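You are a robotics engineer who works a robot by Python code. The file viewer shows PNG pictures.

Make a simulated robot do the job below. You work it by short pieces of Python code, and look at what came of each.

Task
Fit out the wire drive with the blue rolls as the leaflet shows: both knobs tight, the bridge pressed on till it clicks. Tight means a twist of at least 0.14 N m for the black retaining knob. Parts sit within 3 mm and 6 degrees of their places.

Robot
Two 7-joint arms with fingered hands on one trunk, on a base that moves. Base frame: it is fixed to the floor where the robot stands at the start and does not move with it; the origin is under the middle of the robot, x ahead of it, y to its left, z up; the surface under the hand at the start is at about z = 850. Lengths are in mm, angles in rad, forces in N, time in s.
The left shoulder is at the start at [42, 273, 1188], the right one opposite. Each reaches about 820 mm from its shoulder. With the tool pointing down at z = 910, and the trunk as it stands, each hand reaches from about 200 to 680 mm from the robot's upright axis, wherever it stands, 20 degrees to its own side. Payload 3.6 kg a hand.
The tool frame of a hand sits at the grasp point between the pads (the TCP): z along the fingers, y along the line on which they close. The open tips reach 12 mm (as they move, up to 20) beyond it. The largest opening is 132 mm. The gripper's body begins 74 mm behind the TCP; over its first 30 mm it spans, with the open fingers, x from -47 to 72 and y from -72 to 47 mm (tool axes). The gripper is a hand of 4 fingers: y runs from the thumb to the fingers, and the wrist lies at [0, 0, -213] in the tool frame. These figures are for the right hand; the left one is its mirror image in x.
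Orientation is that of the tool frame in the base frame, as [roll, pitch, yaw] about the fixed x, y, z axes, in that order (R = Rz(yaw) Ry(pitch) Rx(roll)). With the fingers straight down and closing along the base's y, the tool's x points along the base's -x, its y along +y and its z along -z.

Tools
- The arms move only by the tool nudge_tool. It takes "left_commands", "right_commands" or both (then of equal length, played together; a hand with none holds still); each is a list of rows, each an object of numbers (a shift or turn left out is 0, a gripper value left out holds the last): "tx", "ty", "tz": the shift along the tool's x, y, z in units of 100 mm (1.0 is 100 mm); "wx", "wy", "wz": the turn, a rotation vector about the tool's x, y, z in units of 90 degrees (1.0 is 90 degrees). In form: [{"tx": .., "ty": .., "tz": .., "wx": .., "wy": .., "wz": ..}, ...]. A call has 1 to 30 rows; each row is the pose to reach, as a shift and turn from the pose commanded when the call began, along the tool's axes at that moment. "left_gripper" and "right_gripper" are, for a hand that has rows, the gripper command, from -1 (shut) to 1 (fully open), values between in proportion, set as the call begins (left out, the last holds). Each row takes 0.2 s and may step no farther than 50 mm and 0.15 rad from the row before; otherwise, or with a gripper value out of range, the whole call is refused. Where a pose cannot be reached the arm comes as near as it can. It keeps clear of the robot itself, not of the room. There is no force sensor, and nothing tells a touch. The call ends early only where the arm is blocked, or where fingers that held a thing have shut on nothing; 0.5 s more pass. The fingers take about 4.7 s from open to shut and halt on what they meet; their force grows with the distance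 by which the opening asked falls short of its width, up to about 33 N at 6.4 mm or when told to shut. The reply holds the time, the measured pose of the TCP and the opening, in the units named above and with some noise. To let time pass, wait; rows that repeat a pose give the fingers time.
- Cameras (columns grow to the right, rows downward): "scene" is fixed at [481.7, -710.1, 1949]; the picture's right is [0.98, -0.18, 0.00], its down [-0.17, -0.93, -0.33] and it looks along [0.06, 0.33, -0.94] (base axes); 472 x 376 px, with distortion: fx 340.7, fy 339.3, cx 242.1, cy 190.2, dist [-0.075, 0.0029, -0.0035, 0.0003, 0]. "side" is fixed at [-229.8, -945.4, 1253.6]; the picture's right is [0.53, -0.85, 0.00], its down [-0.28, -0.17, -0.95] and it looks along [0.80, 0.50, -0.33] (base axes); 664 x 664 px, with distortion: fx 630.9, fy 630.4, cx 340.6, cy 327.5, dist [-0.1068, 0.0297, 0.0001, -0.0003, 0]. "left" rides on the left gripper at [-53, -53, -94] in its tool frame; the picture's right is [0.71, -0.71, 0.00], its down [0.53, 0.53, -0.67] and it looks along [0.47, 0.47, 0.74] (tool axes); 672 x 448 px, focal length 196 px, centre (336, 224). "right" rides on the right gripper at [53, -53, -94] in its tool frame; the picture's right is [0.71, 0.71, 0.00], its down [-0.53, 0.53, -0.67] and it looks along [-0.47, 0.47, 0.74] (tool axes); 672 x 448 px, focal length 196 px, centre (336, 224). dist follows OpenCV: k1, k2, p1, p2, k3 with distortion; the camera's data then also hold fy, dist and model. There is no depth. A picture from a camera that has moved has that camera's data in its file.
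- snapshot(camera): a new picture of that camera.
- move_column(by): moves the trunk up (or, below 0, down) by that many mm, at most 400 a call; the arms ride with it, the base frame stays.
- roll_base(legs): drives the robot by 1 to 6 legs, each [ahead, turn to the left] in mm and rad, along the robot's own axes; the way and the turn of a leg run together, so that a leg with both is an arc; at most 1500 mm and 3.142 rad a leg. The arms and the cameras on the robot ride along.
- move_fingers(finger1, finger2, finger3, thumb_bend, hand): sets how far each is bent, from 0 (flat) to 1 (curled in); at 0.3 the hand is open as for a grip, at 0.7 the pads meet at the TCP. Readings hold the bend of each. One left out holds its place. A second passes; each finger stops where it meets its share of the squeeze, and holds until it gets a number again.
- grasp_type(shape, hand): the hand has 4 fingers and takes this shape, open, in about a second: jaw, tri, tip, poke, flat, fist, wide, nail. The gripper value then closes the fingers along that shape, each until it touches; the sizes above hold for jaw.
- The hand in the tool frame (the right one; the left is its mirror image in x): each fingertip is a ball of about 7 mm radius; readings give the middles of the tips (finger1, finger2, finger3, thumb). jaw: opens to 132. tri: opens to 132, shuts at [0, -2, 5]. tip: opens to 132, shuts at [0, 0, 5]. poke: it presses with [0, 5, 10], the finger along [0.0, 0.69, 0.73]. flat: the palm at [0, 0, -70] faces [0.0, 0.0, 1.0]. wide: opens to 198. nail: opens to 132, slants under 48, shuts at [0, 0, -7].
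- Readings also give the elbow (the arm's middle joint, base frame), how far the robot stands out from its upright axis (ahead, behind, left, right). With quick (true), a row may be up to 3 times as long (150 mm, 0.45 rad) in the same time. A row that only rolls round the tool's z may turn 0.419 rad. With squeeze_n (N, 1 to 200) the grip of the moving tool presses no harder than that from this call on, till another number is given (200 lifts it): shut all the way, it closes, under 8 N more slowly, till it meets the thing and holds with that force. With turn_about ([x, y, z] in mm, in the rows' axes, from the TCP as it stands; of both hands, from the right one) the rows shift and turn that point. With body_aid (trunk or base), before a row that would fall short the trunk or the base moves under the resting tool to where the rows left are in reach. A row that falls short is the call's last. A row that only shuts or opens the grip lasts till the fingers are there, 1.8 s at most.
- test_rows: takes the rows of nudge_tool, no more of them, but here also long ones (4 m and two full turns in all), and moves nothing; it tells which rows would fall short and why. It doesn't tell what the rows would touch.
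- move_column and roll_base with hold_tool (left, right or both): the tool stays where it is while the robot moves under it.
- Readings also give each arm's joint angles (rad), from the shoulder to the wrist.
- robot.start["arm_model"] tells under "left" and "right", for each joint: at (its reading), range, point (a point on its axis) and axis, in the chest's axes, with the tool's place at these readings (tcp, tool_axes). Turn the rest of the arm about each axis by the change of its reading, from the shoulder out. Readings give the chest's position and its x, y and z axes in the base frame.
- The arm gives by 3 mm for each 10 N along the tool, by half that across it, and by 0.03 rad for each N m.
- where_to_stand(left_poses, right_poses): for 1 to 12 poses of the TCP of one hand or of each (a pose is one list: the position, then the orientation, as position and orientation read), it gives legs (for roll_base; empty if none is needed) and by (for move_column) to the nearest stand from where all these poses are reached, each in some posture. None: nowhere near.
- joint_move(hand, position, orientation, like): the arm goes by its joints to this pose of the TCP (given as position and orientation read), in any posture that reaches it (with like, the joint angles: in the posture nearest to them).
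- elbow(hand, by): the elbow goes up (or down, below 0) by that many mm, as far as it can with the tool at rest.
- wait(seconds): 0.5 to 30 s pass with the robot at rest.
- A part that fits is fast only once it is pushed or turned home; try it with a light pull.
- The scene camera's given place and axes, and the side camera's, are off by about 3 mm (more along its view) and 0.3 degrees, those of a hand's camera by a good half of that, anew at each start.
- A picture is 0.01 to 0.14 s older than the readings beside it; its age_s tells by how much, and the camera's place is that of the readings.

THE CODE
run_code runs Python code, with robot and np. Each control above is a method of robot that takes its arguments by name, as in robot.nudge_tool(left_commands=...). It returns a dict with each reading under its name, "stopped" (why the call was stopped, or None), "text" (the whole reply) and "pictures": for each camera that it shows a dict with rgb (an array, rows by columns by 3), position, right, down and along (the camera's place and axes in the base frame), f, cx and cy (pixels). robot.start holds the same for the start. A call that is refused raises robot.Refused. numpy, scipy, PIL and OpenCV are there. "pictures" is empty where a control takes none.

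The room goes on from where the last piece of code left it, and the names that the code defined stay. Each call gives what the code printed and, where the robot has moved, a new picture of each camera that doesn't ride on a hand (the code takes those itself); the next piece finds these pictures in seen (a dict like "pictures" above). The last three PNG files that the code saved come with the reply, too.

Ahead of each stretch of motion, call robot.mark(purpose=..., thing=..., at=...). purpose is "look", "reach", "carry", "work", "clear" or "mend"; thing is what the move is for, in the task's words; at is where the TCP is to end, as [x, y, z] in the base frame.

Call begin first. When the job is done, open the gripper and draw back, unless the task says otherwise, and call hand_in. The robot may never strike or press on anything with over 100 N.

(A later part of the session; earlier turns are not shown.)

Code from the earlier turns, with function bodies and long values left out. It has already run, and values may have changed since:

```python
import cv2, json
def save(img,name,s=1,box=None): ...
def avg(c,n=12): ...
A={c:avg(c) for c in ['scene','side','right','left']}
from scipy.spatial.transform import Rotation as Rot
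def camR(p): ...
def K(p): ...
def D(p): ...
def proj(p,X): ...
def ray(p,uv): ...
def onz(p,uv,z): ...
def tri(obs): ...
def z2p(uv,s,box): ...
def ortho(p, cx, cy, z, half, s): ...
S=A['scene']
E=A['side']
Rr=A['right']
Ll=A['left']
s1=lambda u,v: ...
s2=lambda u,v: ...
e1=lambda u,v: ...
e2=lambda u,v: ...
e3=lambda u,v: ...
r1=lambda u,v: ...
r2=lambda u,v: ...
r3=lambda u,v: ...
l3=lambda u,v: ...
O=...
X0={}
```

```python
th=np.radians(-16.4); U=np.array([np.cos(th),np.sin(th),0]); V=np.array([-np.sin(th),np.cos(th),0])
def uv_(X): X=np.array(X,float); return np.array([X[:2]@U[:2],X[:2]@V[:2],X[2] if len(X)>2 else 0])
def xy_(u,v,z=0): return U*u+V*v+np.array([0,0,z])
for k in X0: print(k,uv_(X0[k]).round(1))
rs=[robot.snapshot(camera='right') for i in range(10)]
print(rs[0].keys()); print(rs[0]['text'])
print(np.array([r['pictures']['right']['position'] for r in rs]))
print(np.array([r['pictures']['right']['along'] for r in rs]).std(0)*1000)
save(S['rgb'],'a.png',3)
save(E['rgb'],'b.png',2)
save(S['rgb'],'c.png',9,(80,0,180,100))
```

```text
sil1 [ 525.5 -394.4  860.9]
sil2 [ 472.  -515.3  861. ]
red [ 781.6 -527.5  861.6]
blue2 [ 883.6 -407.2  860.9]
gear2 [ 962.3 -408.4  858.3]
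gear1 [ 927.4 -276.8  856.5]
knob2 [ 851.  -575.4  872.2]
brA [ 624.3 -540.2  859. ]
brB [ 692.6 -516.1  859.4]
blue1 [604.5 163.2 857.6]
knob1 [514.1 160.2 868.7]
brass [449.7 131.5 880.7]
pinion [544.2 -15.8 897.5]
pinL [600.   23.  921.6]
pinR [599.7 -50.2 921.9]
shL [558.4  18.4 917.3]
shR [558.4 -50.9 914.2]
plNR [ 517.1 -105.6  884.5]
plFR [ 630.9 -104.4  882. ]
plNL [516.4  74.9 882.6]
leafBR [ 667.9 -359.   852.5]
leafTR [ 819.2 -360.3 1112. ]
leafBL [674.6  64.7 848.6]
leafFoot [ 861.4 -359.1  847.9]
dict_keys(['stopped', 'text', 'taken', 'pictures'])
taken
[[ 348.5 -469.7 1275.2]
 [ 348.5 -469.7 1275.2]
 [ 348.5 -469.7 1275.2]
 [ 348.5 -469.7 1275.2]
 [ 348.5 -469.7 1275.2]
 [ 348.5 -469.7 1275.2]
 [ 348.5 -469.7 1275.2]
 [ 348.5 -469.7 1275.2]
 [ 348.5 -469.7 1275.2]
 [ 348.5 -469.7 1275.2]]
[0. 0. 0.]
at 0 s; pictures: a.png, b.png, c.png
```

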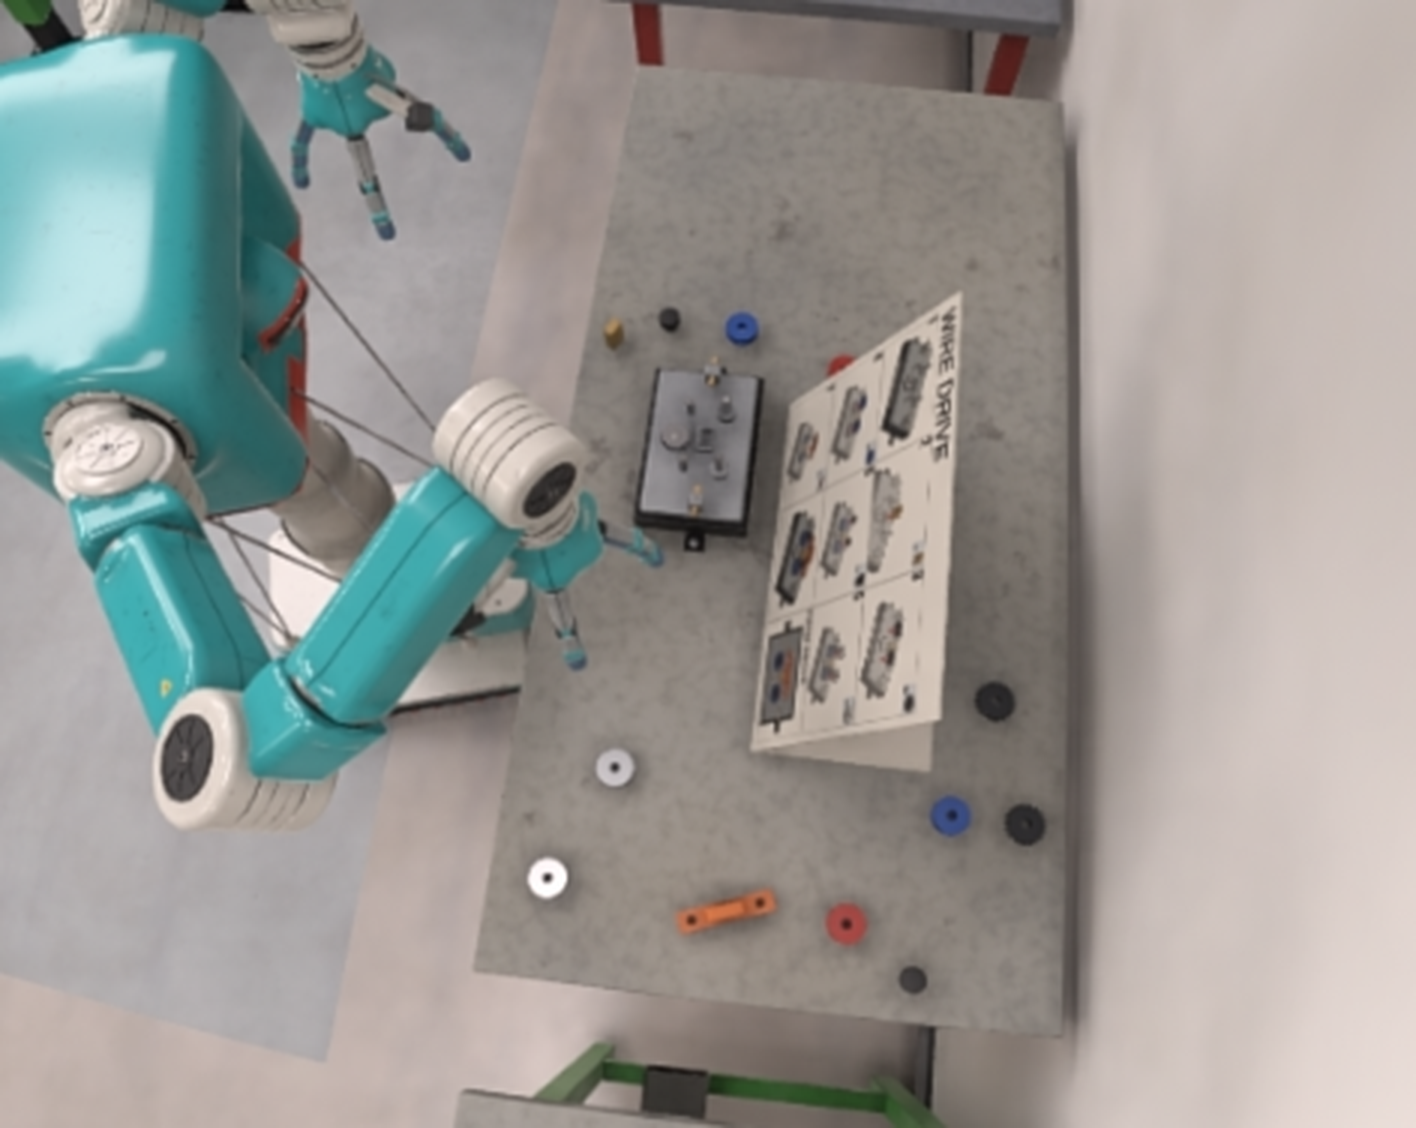

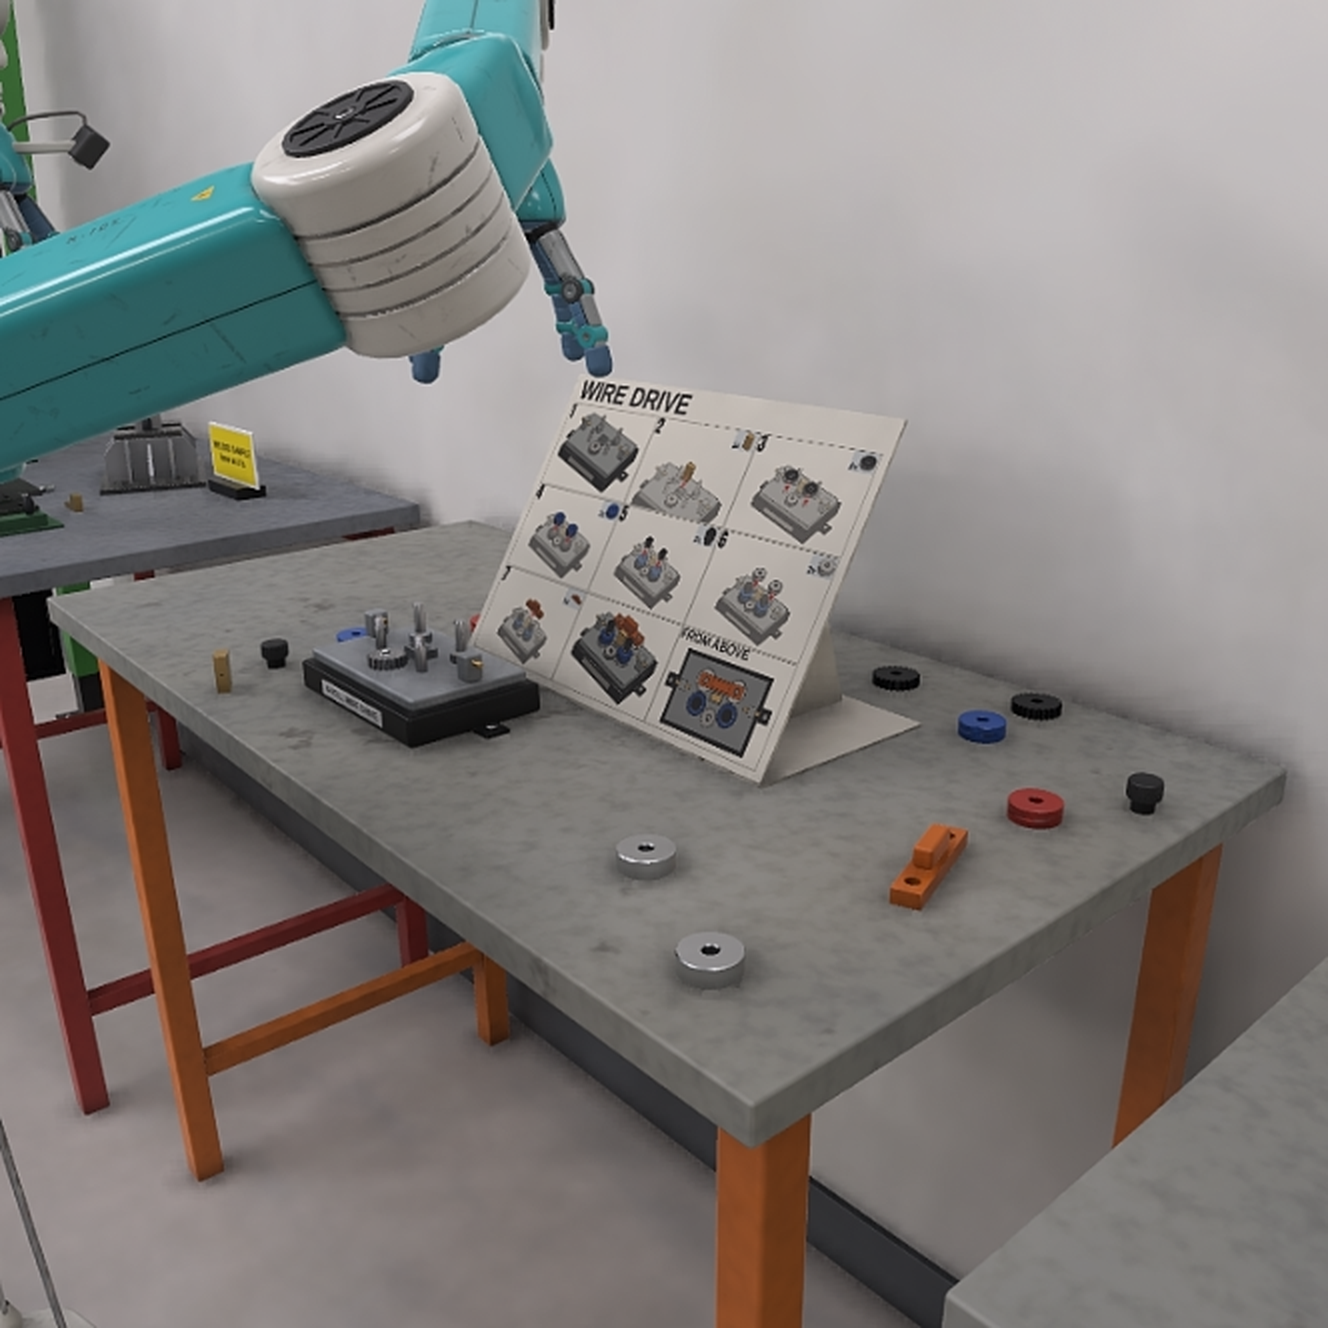

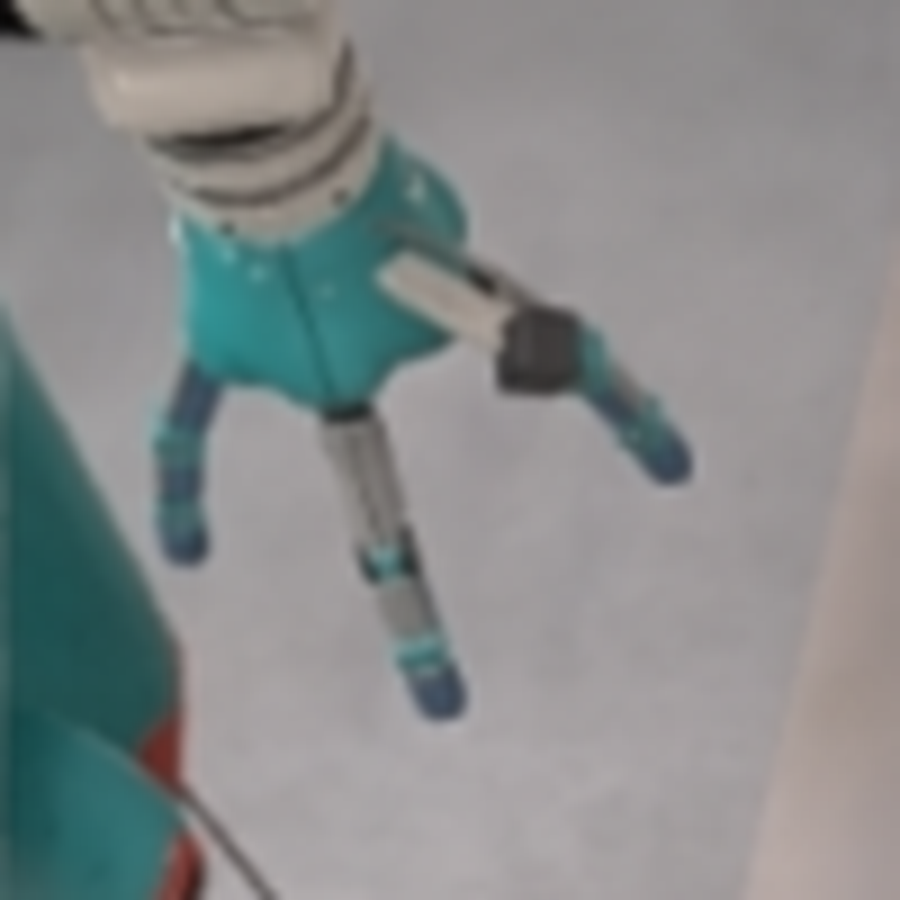

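```python
s3=lambda u,v:(S,z2p((u,v),3,(0,0)))
e4=lambda u,v:(E,z2p((u,v),2,(0,0)))
print('wall foot side',[uv_(onz(*e4(*q),0)).round() for q in [(520,1030),(700,1165),(830,1262),(930,1325)]])
print('skirt top side',[[uv_(onz(*e4(*q),z)).round() for q in [(520,975),(830,1187)]] for z in (80,100)])
print('wall foot scene',[uv_(onz(*s3(*q),0)).round() for q in [(917,1040),(915,1080)]], [uv_(onz(*s3(934,1060),z)).round() for z in (80,100)])
print('leg NL',uv_(onz(*e4(200,1180),0)),'leg FL',uv_(onz(*e4(490,1045),0)))
print('table corner',uv_(tri([s3(475,970),e4(750,1103)])[0]),uv_(tri([s3(1062,1035),e4(1286,767)])[0]),uv_(tri([s3(638,68),e4(50,598)])[0]))
print('other table',uv_(tri([s3(461,1090),e4(945,1297)])[0]))
print('estop',tri([l3(719,175),r3(856,198)]))
print('rod FR',tri([l3(773,152),r3(853,133)]))
print('rod FL',onz(*l3(668,229),250))
print('base FR corner',tri([l3(751,77),r3(775,152)]))
print('base FL corner',onz(*l3(626,229),150))
print('rod RR',onz(*r3(1028,4),250))
print([onz(*s3(*q),z).round() for q in [(395,708),(518,688)] for z in (100,150)])
def dn(yaw): return [np.pi,0,np.pi+yaw]
for k in ['gear1','gear2','blue1','knob2']:
    print(k,robot.where_to_stand(right_poses=[[*X0[k][:2],870,*dn(0)]])['text'])
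print(robot.where_to_stand(right_poses=[[*X0[k][:2],870,*dn(0)] for k in ['gear1','gear2','blue1','knob2','brass','sil1','sil2','pinion']])['text'])
save(Ll['rgb'],'a.png',5,(280,20,480,240))
save(Rr['rgb'],'b.png',4,(370,0,672,240))
save(Ll['rgb'],'c.png',16,(225,0,285,40))
```

```text
wall foot side [array([1001.,  513.,    0.]), array([1009.,   80.,    0.]), array([1012., -167.,    0.]), array([1026., -318.,    0.])]
skirt top side [[array([1028.,  544.,   80.]), array([1045., -131.,   80.])], [array([1011.,  518.,  100.]), array([1028., -145.,  100.])]]
wall foot scene [array([1017., -702.,    0.]), array([1018., -769.,    0.])] [array([1033., -725.,   80.]), array([1029., -723.,  100.])]
leg NL [453.319 510.421   0.   ] leg FL [941.119 510.85    0.   ]
table corner [ 408.858 -614.766  845.606] [1008.767 -615.405  847.967] [412.968 586.647 842.221]
other table [ 408.255 -737.085  812.768]
estop (array([172.644, -47.501, 212.648]), [1.751032205079378, 1.7510322050793936])
rod FR (array([ 119.886, -160.848,  212.722]), [1.458155128883489, 1.4581551288835257])
rod FL [185.107 109.385 250.   ]
base FR corner (array([ 240.788, -219.249,   59.743]), [0.5544513701124936, 0.5544513701125127])
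base FL corner [248.671 204.628 150.   ]
rod RR [-174.944 -118.006  250.   ]
[array([ -56., -220.,  100.]), array([ -42., -233.,  150.]), array([ 174., -221.,  100.]), array([ 183., -234.,  150.])]
gear1 legs: [[0.0, -0.464], [335.4, 0.0], [0.0, 0.464]]
by: 0.0
gear2 legs: [[0.0, -0.464], [335.4, 0.0], [0.0, 0.726]]
by: 0.0
blue1 legs: [[0.0, 0.464], [167.7, 0.0], [0.0, -0.464]]
by: 0.0
knob2 legs: [[0.0, -0.785], [318.2, 0.0], [0.0, 0.785]]
by: -100.0
legs: [[0.0, -0.244], [309.2, 0.0], [0.0, 0.506]]
by: 100.0
at 0 s; pictures: scene, side, a.png, b.png, c.png
```

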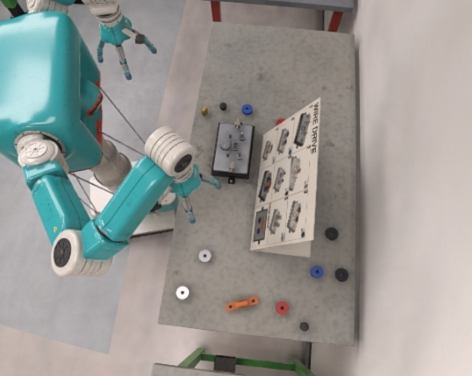

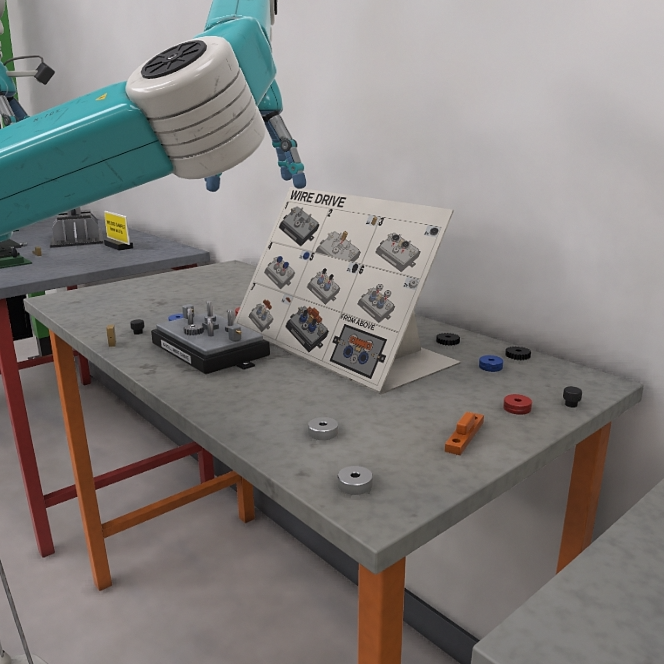

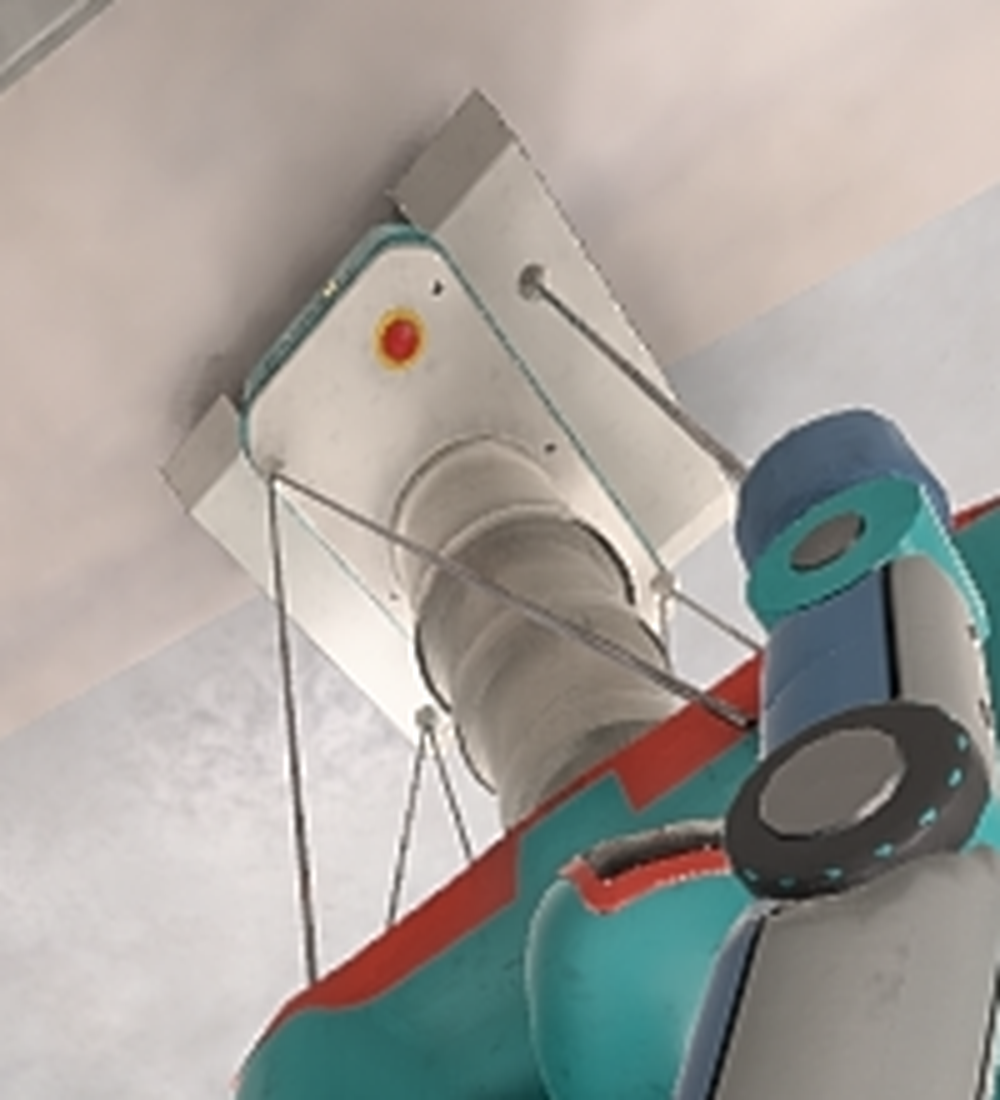

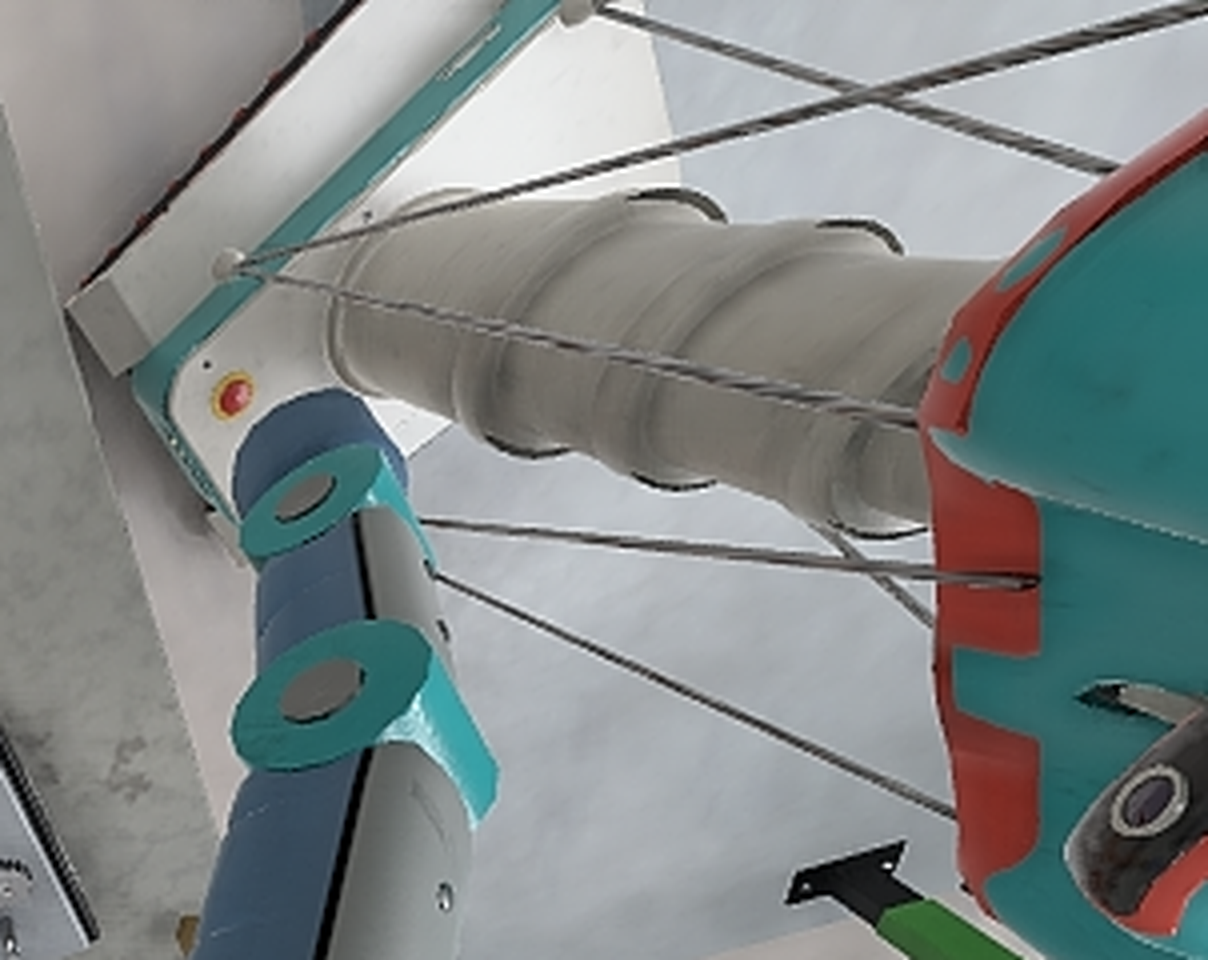

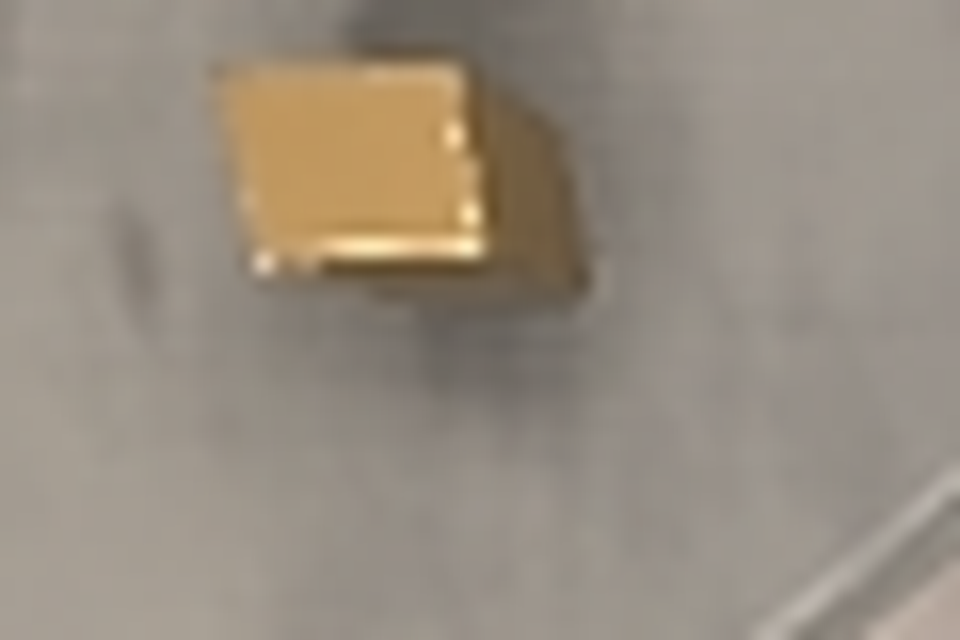

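```python
AM=robot.start['arm_model']
def fk(q,hand='right'):
    m=AM[hand]; R=np.eye(3); t=np.zeros(3); pts=[];ax=[]
    for i in range(7):
        p=np.array(m['point'][i]);a=np.array(m['axis'][i]);a=a/np.linalg.norm(a)
        pts.append(R@p+t);ax.append(R@a)
        Ri=Rot.from_rotvec(a*(q[i]-m['at'][i])).as_matrix()
        t=R@(p-Ri@p)+t; R=R@Ri
    return np.array(pts),np.array(ax),R@np.array(m['tcp'])+t,R@np.array(m['tool_axes']).T
def Rz(a): return Rot.from_euler('z',a).as_matrix()
def Rdn(yaw): return Rz(yaw)@np.diag([-1.,1,-1])
def chest(u,v,h,dz):
    R=Rz(h+th); return xy_(u,v)+R@np.array([6,0,1155.8+dz]), R@np.array(robot.start['chest axes']).T
def fkw(q,C,hand='right'):
    p,a,t,R=fk(q,hand); return p@C[1].T+C[0],a@C[1].T,C[1]@t+C[0],C[1]@R
lo=np.array(AM['right']['range'])[:,0];hi=np.array(AM['right']['range'])[:,1]
def ik(pos,R,C,q0,up=0,hand='right',it=60):
    q=np.clip(np.array(q0,float),lo,hi)
    for k in range(it):
        p,a,t,Rr_=fkw(q,C,hand)
        e=np.r_[(pos-t)/300,Rot.from_matrix(R@Rr_.T).as_rotvec()]
        J=np.vstack([np.cross(a,t-p).T/300,a.T])
        w=np.ones(7)
        for _ in range(2):
            Jw=J*w; Ji=Jw.T@np.linalg.inv(Jw@Jw.T+1e-4*np.eye(6))
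            dq=Ji@e
            if up and k<it-8:
                g=np.r_[np.cross(a[:3],p[3]-p[:3])[:,2]/300,0,0,0,0]*w
                dq+=up*(np.eye(7)-Ji@Jw)@g
            hit=((q<=lo+1e-6)&(dq<0))|((q>=hi-1e-6)&(dq>0))
            if not hit.any(): break
            w[hit]=0
        dq*=min(1,.3/np.abs(dq).max()); q=np.clip(q+dq,lo,hi)
        if not up and np.abs(e).max()<1e-4: break
    return q,np.linalg.norm(e)*300
LEAF=np.array([xy_(669+150*s,v,850+262*s) for s in np.linspace(0,1,25) for v in np.linspace(-360,65,35)])
def segd(Pts,a,b):
    d=b-a; s=np.clip((Pts-a)@d/(d@d),0,1); return np.linalg.norm(Pts-a-s[:,None]*d,axis=1).min()
def clr(q,C):
    p,a,t,R=fkw(q,C)
    return dict(fore=round(segd(LEAF,p[4],p[5])-45),wrist=round(segd(LEAF,p[5]-a[5]*25,p[5]+a[5]*25)-45),elb=round(segd(LEAF,p[3]-a[3]*30,p[3]+a[3]*30)-58),hand=round(segd(LEAF,p[5],t-R[:,2]*40)-50),cam=round(np.linalg.norm(LEAF-(t+R@[58,-58,-100]),axis=1).min()-22))
q0=np.array(robot.start['right_joint angles'])
for (u,v,h,dz) in [(250,-100,30,100),(250,-100,45,100),(250,-200,45,100),(250,-200,60,100),(250,-200,60,200),(250,-100,60,100),(250,0,60,100),(250,0,45,100),(230,-200,75,100)]:
    C=chest(u,v,np.radians(h),dz); print((u,v,h,dz),'shoulder',uv_(fkw(q0,C)[0][1]).round())
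    for k in ['gear1','gear2','blue1','pinion']:
        q,e=ik(X0[k]+[0,0,10],Rdn(0),C,q0,up=.5)
        print('  ',k,q.round(2),round(e,1),uv_(fkw(q,C)[0][3]).round(),clr(q,C))
```

```text
(250, -100, 30, 100) shoulder [ 428. -317. 1274.]
   gear1 [ 1.56  0.93 -2.57  1.13 -0.52  0.66  1.66] 0.0 [ 740. -336. 1292.] {'fore': 24, 'wrist': 59, 'elb': 131, 'hand': 63, 'cam': 110}
   gear2 [ 1.37  1.05 -2.57  0.81 -0.28  0.82  1.24] 0.0 [ 733. -389. 1257.] {'fore': 42, 'wrist': 104, 'elb': 112, 'hand': 104, 'cam': 180}
   blue1 [ 1.93 -0.23 -2.57  1.04 -0.24  0.66  2.63] 0.0 [ 554.  -29. 1291.] {'fore': 152, 'wrist': 131, 'elb': 237, 'hand': 80, 'cam': 129}
   pinion [ 2.3  -0.08 -2.53  2.04 -0.53  0.02  2.99] 0.0 [ 534.  -49. 1408.] {'fore': 198, 'wrist': 176, 'elb': 334, 'hand': 107, 'cam': 199}
(250, -100, 45, 100) shoulder [ 478. -264. 1274.]
   gear1 [ 1.52  1.39 -2.57  1.44 -0.79  0.52  1.81] 0.0 [ 779. -340. 1320.] {'fore': 38, 'wrist': 56, 'elb': 144, 'hand': 63, 'cam': 110}
   gear2 [ 1.31  1.48 -2.56  1.12 -0.33  0.65  1.19] 0.0 [ 769. -380. 1295.] {'fore': 60, 'wrist': 106, 'elb': 133, 'hand': 104, 'cam': 180}
   blue1 [ 1.95  0.05 -2.57  1.45 -0.45  0.42  2.9 ] 0.0 [ 598.   21. 1333.] {'fore': 152, 'wrist': 134, 'elb': 232, 'hand': 80, 'cam': 129}
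   pinion [ 2.17  0.15 -2.57  2.27  0.55 -0.25  1.96] 0.0 [ 590.    2. 1406.] {'fore': 198, 'wrist': 184, 'elb': 295, 'hand': 107, 'cam': 199}
(250, -200, 45, 100) shoulder [ 478. -364. 1274.]
   gear1 [ 1.58  1.17 -2.57  1.39 -0.75  0.54  1.99] 0.0 [ 789. -369. 1316.] {'fore': 40, 'wrist': 53, 'elb': 141, 'hand': 63, 'cam': 110}
   gear2 [ 1.45  1.37 -2.57  1.24 -0.54  0.6   1.53] 0.0 [ 781. -439. 1305.] {'fore': 75, 'wrist': 98, 'elb': 152, 'hand': 104, 'cam': 180}
   blue1 [ 1.19  0.04 -1.09  0.8  -2.08  1.43  3.  ] 0.0 [ 621. -121. 1136.] {'fore': 115, 'wrist': 136, 'elb': 125, 'hand': 80, 'cam': 129}
   pinion [ 2.23 -0.01 -2.56  1.92 -0.32  0.13  2.95] 0.0 [ 541.  -80. 1403.] {'fore': 198, 'wrist': 176, 'elb': 324, 'hand': 107, 'cam': 199}
(250, -200, 60, 100) shoulder [ 513. -299. 1274.]
   gear1 [ 1.5   1.62 -2.57  1.61 -1.03  0.46  2.12] 0.0 [ 814. -366. 1330.] {'fore': 47, 'wrist': 51, 'elb': 152, 'hand': 63, 'cam': 110}
   gear2 [ 1.03  1.79 -2.23  1.4  -0.65  0.53  1.51] 0.0 [ 796. -428. 1318.] {'fore': 79, 'wrist': 98, 'elb': 160, 'hand': 104, 'cam': 180}
   blue1 [ 0.74  0.17 -0.51  1.31 -2.62  1.8   3.  ] 0.0 [ 632. -122. 1039.] {'fore': 79, 'wrist': 136, 'elb': 52, 'hand': 80, 'cam': 129}
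   pinion [ 2.26  0.12 -2.57  2.1  -0.21  0.1   3.  ] 63.3 [ 531.  -21. 1427.] {'fore': 238, 'wrist': 216, 'elb': 347, 'hand': 157, 'cam': 247}
(250, -200, 60, 200) shoulder [ 513. -299. 1374.]
   gear1 [ 1.1   1.35 -2.39  1.35 -0.63  0.3   1.83] 0.0 [ 826. -318. 1347.] {'fore': 51, 'wrist': 56, 'elb': 172, 'hand': 63, 'cam': 110}
   gear2 [ 0.65  1.49 -2.03  1.12 -0.3   0.45  1.26] 0.0 [ 811. -396. 1328.] {'fore': 80, 'wrist': 104, 'elb': 161, 'hand': 104, 'cam': 180}
   blue1 [ 0.75  0.18 -0.73  1.   -2.52  1.45  3.  ] 0.0 [ 629. -119. 1139.] {'fore': 113, 'wrist': 136, 'elb': 108, 'hand': 80, 'cam': 129}
   pinion [ 1.74  0.33 -2.57  1.72 -0.63  0.23  3.  ] 79.0 [ 655.  -20. 1394.] {'fore': 149, 'wrist': 126, 'elb': 249, 'hand': 91, 'cam': 175}
(250, -100, 60, 100) shoulder [ 513. -199. 1274.]
   gear1 [ 0.95  1.84 -2.06  1.61 -1.01  0.49  1.87] 0.0 [ 789. -339. 1326.] {'fore': 41, 'wrist': 55, 'elb': 148, 'hand': 63, 'cam': 110}
   gear2 [ 0.79  1.78 -2.27  1.22 -0.08  0.58  0.91] 0.0 [ 793. -340. 1306.] {'fore': 64, 'wrist': 109, 'elb': 138, 'hand': 104, 'cam': 180}
   blue1 [ 1.88  0.4  -2.57  1.65 -0.63  0.37  3.  ] 34.7 [ 659.   70. 1345.] {'fore': 147, 'wrist': 133, 'elb': 204, 'hand': 87, 'cam': 122}
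   pinion [-0.15  0.42 -0.47  2.49 -2.8   2.01  3.  ] 43.7 [ 591. -304.  967.] {'fore': 98, 'wrist': 150, 'elb': 47, 'hand': 84, 'cam': 171}
(250, 0, 60, 100) shoulder [ 513.  -99. 1274.]
   gear1 [ 0.85  1.87 -2.22  1.47 -0.42  0.44  1.2 ] 0.0 [ 782. -253. 1329.] {'fore': 39, 'wrist': 66, 'elb': 159, 'hand': 63, 'cam': 110}
   gear2 [ 0.17  1.67 -1.91  0.89  0.27  0.81  0.59] 0.0 [ 783. -268. 1260.] {'fore': 48, 'wrist': 102, 'elb': 86, 'hand': 104, 'cam': 180}
   blue1 [ 1.83  0.62 -2.57  1.87 -0.83  0.33  3.  ] 75.7 [ 717.  128. 1347.] {'fore': 144, 'wrist': 135, 'elb': 185, 'hand': 97, 'cam': 112}
   pinion [-0.88  2.57  0.05  2.51 -1.28  0.19  3.  ] 130.3 [ 757.  -76. 1431.] {'fore': 97, 'wrist': 73, 'elb': 256, 'hand': 59, 'cam': 135}
(250, 0, 45, 100) shoulder [ 478. -164. 1274.]
   gear1 [ 1.42  1.55 -2.57  1.37 -0.64  0.53  1.47] 0.0 [ 761. -291. 1316.] {'fore': 33, 'wrist': 64, 'elb': 149, 'hand': 63, 'cam': 110}
   gear2 [ 0.91  1.53 -2.25  0.85 -0.2   0.81  0.92] 0.0 [ 751. -321. 1259.] {'fore': 37, 'wrist': 109, 'elb': 103, 'hand': 104, 'cam': 180}
   blue1 [ 1.97  0.24 -2.57  1.77 -0.7   0.28  3.  ] 29.0 [ 642.   92. 1358.] {'fore': 151, 'wrist': 136, 'elb': 226, 'hand': 88, 'cam': 126}
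   pinion [-0.03  0.59 -0.59  2.51 -2.61  2.01  3.  ] 28.2 [ 587. -291.  988.] {'fore': 105, 'wrist': 152, 'elb': 65, 'hand': 86, 'cam': 175}
(230, -200, 75, 100) shoulder [ 509. -228. 1274.]
   gear1 [ 0.71  1.92 -2.01  1.62 -0.69  0.38  1.73] 0.0 [ 804. -315. 1339.] {'fore': 46, 'wrist': 58, 'elb': 163, 'hand': 63, 'cam': 110}
   gear2 [ 0.48  1.82 -2.22  1.3   0.37  0.56  0.68] 0.0 [ 811. -317. 1310.] {'fore': 69, 'wrist': 104, 'elb': 134, 'hand': 104, 'cam': 180}
   blue1 [ 1.77  0.64 -2.57  1.53 -0.66  0.46  3.  ] 31.2 [ 657.   43. 1330.] {'fore': 144, 'wrist': 130, 'elb': 191, 'hand': 84, 'cam': 118}
   pinion [ 1.82  0.93 -2.57  2.02 -0.83  0.37  3.  ] 120.1 [ 722.  -14. 1363.] {'fore': 109, 'wrist': 85, 'elb': 193, 'hand': 67, 'cam': 144}
at 0 s; pictures: none, as the robot has not moved
```

```python
def ik_sw(pos,R,C,q0):
    # sweep from elbow-high downward
    q,e=ik(pos,R,C,q0,up=.5); out=[(q,e)]
    for i in range(40):
        p,a,t,_=fkw(q,C); J=np.vstack([np.cross(a,t-p).T/300,a.T]); n=np.linalg.svd(J)[2][-1]
        ve=np.cross(a[:3],p[3]-p[:3]).T@n[:3]
        ax=p[5]-p[1]; rd=np.cross(ax,p[3]-p[1]); 
        if ve@rd<0:n=-n
        q,e=ik(pos,R,C,q+n*.12,it=10)
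        if e>1:break
        out.append((q,e))
    return out
for (u,v,h,dz) in [(235,-150,45,100),(235,-150,45,180),(235,-220,45,100),(235,-220,55,100),(235,-220,55,180),(235,-150,55,180)]:
    C=chest(u,v,np.radians(h),dz); sh=fkw(q0,C)[0][1]; print((u,v,h,dz),'shoulder',uv_(sh).round(),{k:round(np.linalg.norm(X0[k]+[0,0,223]-sh)) for k in ['gear1','gear2','blue1','knob1','knob2','brass','sil1','sil2','pinR']})
    for k in ['gear1','gear2']:
        o=ik_sw(X0[k]+[0,0,10],Rdn(.8),C,q0)
        print('  ',k,[(int(fkw(q,C)[0][3][2]),clr(q,C)['fore']) for q,e in o[::3]][:8])
# guy wires
for q in [(915,415),(1035,580)]:
    o,d=ray(Rr,z2p(q,4,(370,0)))
    print([onz(Rr,z2p(q,4,(370,0)),z).round() for z in (850,900,950)])
print(tri([(Rr,z2p((1035,580),4,(370,0))),(Ll,z2p((752,722),5,(280,20)))]))
```

```text
(235, -150, 45, 100) shoulder [ 463. -314. 1274.] {'gear1': 505, 'gear2': 543, 'blue1': 534, 'knob1': 510, 'knob2': 501, 'brass': 477, 'sil1': 216, 'sil2': 277, 'pinR': 324}
   gear1 [(1312, 36), (1302, 33), (1288, 30), (1272, 25), (1255, 18), (1235, 10), (1213, -1), (1186, -12)]
   gear2 [(1291, 61), (1285, 63), (1277, 64), (1267, 64), (1255, 64), (1242, 64), (1226, 64), (1206, 63)]
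(235, -150, 45, 180) shoulder [ 463. -314. 1354.] {'gear1': 541, 'gear2': 577, 'blue1': 568, 'knob1': 544, 'knob2': 535, 'brass': 511, 'sil1': 289, 'sil2': 337, 'pinR': 363}
   gear1 [(1323, 38), (1318, 37), (1310, 35), (1299, 32), (1285, 27), (1268, 20), (1248, 10), (1225, -3)]
   gear2 [(1290, 59), (1286, 60), (1279, 60), (1270, 59), (1259, 58), (1245, 57), (1228, 54), (1209, 50)]
(235, -220, 45, 100) shoulder [ 463. -384. 1274.] {'gear1': 515, 'gear2': 536, 'blue1': 597, 'knob1': 576, 'knob2': 468, 'brass': 543, 'sil1': 200, 'sil2': 231, 'pinR': 383}
   gear1 [(1307, 36), (1296, 34), (1282, 32), (1264, 27), (1243, 20), (1221, 11), (1195, 3), (1166, -5)]
   gear2 [(1296, 71), (1288, 73), (1278, 75), (1265, 77), (1251, 78), (1234, 78), (1215, 78), (1192, 78)]
(235, -220, 55, 100) shoulder [ 488. -342. 1274.] {'gear1': 485, 'gear2': 516, 'blue1': 553, 'knob1': 534, 'knob2': 467, 'brass': 504, 'sil1': 201, 'sil2': 258, 'pinR': 338}
   gear1 [(1321, 43), (1310, 41), (1297, 39), (1284, 36), (1269, 32), (1254, 27), (1235, 20), (1211, 11)]
   gear2 [(1311, 76), (1305, 77), (1298, 78), (1290, 78), (1283, 79), (1274, 79), (1263, 79), (1248, 79)]
(235, -220, 55, 180) shoulder [ 488. -342. 1354.] {'gear1': 522, 'gear2': 551, 'blue1': 586, 'knob1': 567, 'knob2': 503, 'brass': 537, 'sil1': 278, 'sil2': 321, 'pinR': 376}
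   gear1 [(1335, 45), (1330, 45), (1323, 44), (1313, 42), (1300, 39), (1284, 34), (1265, 27), (1243, 16)]
   gear2 [(1316, 75), (1312, 76), (1306, 77), (1298, 77), (1288, 77), (1275, 77), (1258, 75), (1237, 73)]
(235, -150, 55, 180) shoulder [ 488. -272. 1354.] {'gear1': 518, 'gear2': 564, 'blue1': 527, 'knob1': 506, 'knob2': 539, 'brass': 476, 'sil1': 299, 'sil2': 364, 'pinR': 324}
   gear1 [(1337, 45), (1332, 44), (1326, 42), (1316, 40), (1305, 36), (1292, 31), (1275, 24), (1253, 14)]
   gear2 [(1306, 66), (1303, 66), (1298, 66), (1291, 65), (1282, 64), (1270, 62), (1254, 59), (1233, 56)]
[array([ 54., -67., 850.]), array([  89., -114.,  900.]), array([ 123., -162.,  950.])]
[array([ 14.,  81., 850.]), array([ 54.,  16., 900.]), array([ 93., -48., 950.])]
(array([110.838, -76.705, 971.275]), [1.005816531869266, 1.0058165318692545])
at 0 s; pictures: none, as the robot has not moved
```

```python
T=xy_(235,-175); a1=np.arctan2(T[1],T[0]); hd=np.radians(53)+th
end=T+Rz(hd)@np.array([402,-418,1380.])
robot.mark(purpose='reach',thing='wire drive and its parts',at=[float(x) for x in end.round()])
r=robot.move_column(by=200); print(r['stopped'],r['right_position'],r['chest position'])
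r=robot.roll_base(legs=[[0,float(a1)],[float(np.linalg.norm(T)),0],[0,float(hd-a1)]]); print(r['text'])
last=r
```

```text
None [402.3, -417.3, 1379.9] [2.0, 0.3, 1355.7]
time_s: 11.8
left_position: [438.3, -96.2, 1415.7]
left_orientation: [-3.141, -0.001, -2.493]
left_width: 131.8
left_shape: jaw
left_bend: [0.3, 0.3, 0.3, 0.3]
left_fingertips: [[-73.3, 0.4, 4.6], [0.3, 73.2, 4.6], [72.5, 0.1, 4.2], [-0.3, -72.6, 5.2]]
left_joint angles: [2.053, 0.51, -1.026, 1.642, -1.016, 1.806, 0.15]
left_elbow: [286.3, 133.1, 1549.4]
right_position: [772.8, -352.8, 1380.9]
right_orientation: [-3.141, -0.002, -2.494]
right_width: 132.2
right_shape: jaw
right_bend: [0.3, 0.3, 0.3, 0.3]
right_fingertips: [[73.0, 0.4, 5.0], [-0.5, 72.0, 5.6], [-71.9, 0.2, 4.6], [0.1, -73.2, 4.8]]
right_joint angles: [1.48, 1.494, -0.888, 1.676, -1.244, 2.011, 2.199]
right_elbow: [672.6, -589.5, 1464.4]
trunk travel left (down, up): [-633.0, 42.0]
robot x, y, heading: [198.1, -263.7, 0.65]
stands out: [482.0, 258.0, 347.0, 610.0]
chest position: [200.7, -261.4, 1356.5]
chest axes: [[0.7978, 0.6029, -0.0012], [-0.6029, 0.7978, 0.0002], [0.0011, 0.0005, 1.0]]
at 12 s; pictures: scene, side
```

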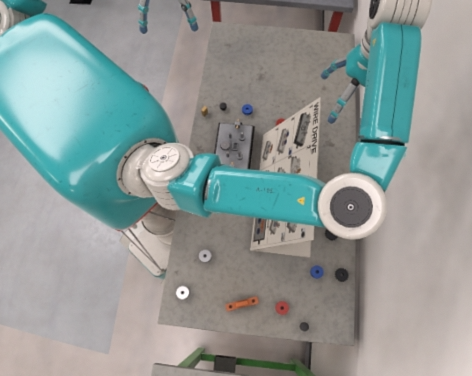

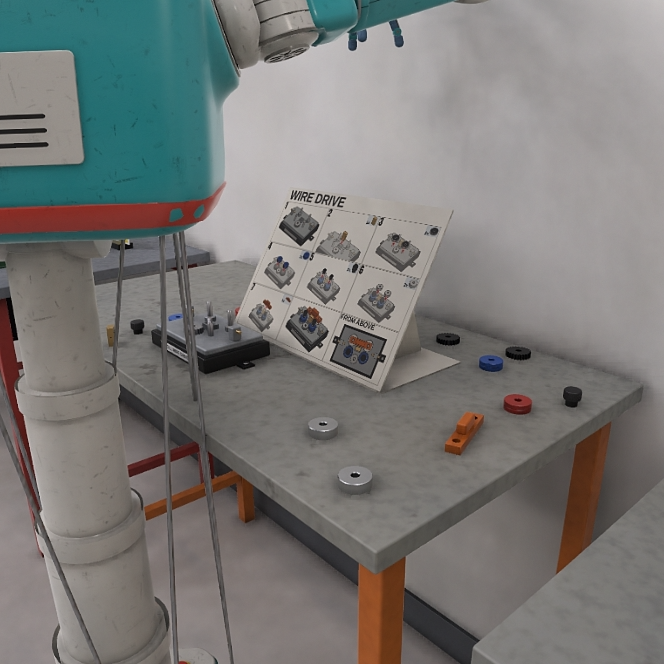

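```python
print(last['stopped'])
B={c:avg(c,8) for c in ['side','right','left']}
for c in ['right','left']:
    R=Rot.from_euler('xyz',last[c+'_orientation']).as_matrix()
    print(c,R.T@(B[c]['position']-np.array(last[c+'_position'])))
cs=[onz(Ll,z2p(q,16,(225,0)),881) for q in [(212,68),(462,60),(489,256),(256,276)]]
print(np.array(cs)); 
for i in range(4):
    d=cs[(i+1)%4]-cs[i]; print(np.linalg.norm(d),np.degrees(np.arctan2(d[1],d[0])))
save(B['side']['rgb'],'a.png',6,(90,270,290,450))
save(B['right']['rgb'],'b.png',2)
save(B['left']['rgb'],'c.png',2)
```

```text
None
right [ 53.102 -52.439 -93.663]
left [-53.308 -54.589 -95.021]
[[480.124   1.247 881.   ]
 [464.196 -15.397 881.   ]
 [456.141  -6.034 881.   ]
 [471.015  10.696 881.   ]]
23.037347503081058 -133.74238435324435
12.350410159143264 130.7067314056728
22.385609433961523 48.361038790509646
13.12474150630002 -46.04723799061868
at 12 s; pictures: a.png, b.png, c.png
```

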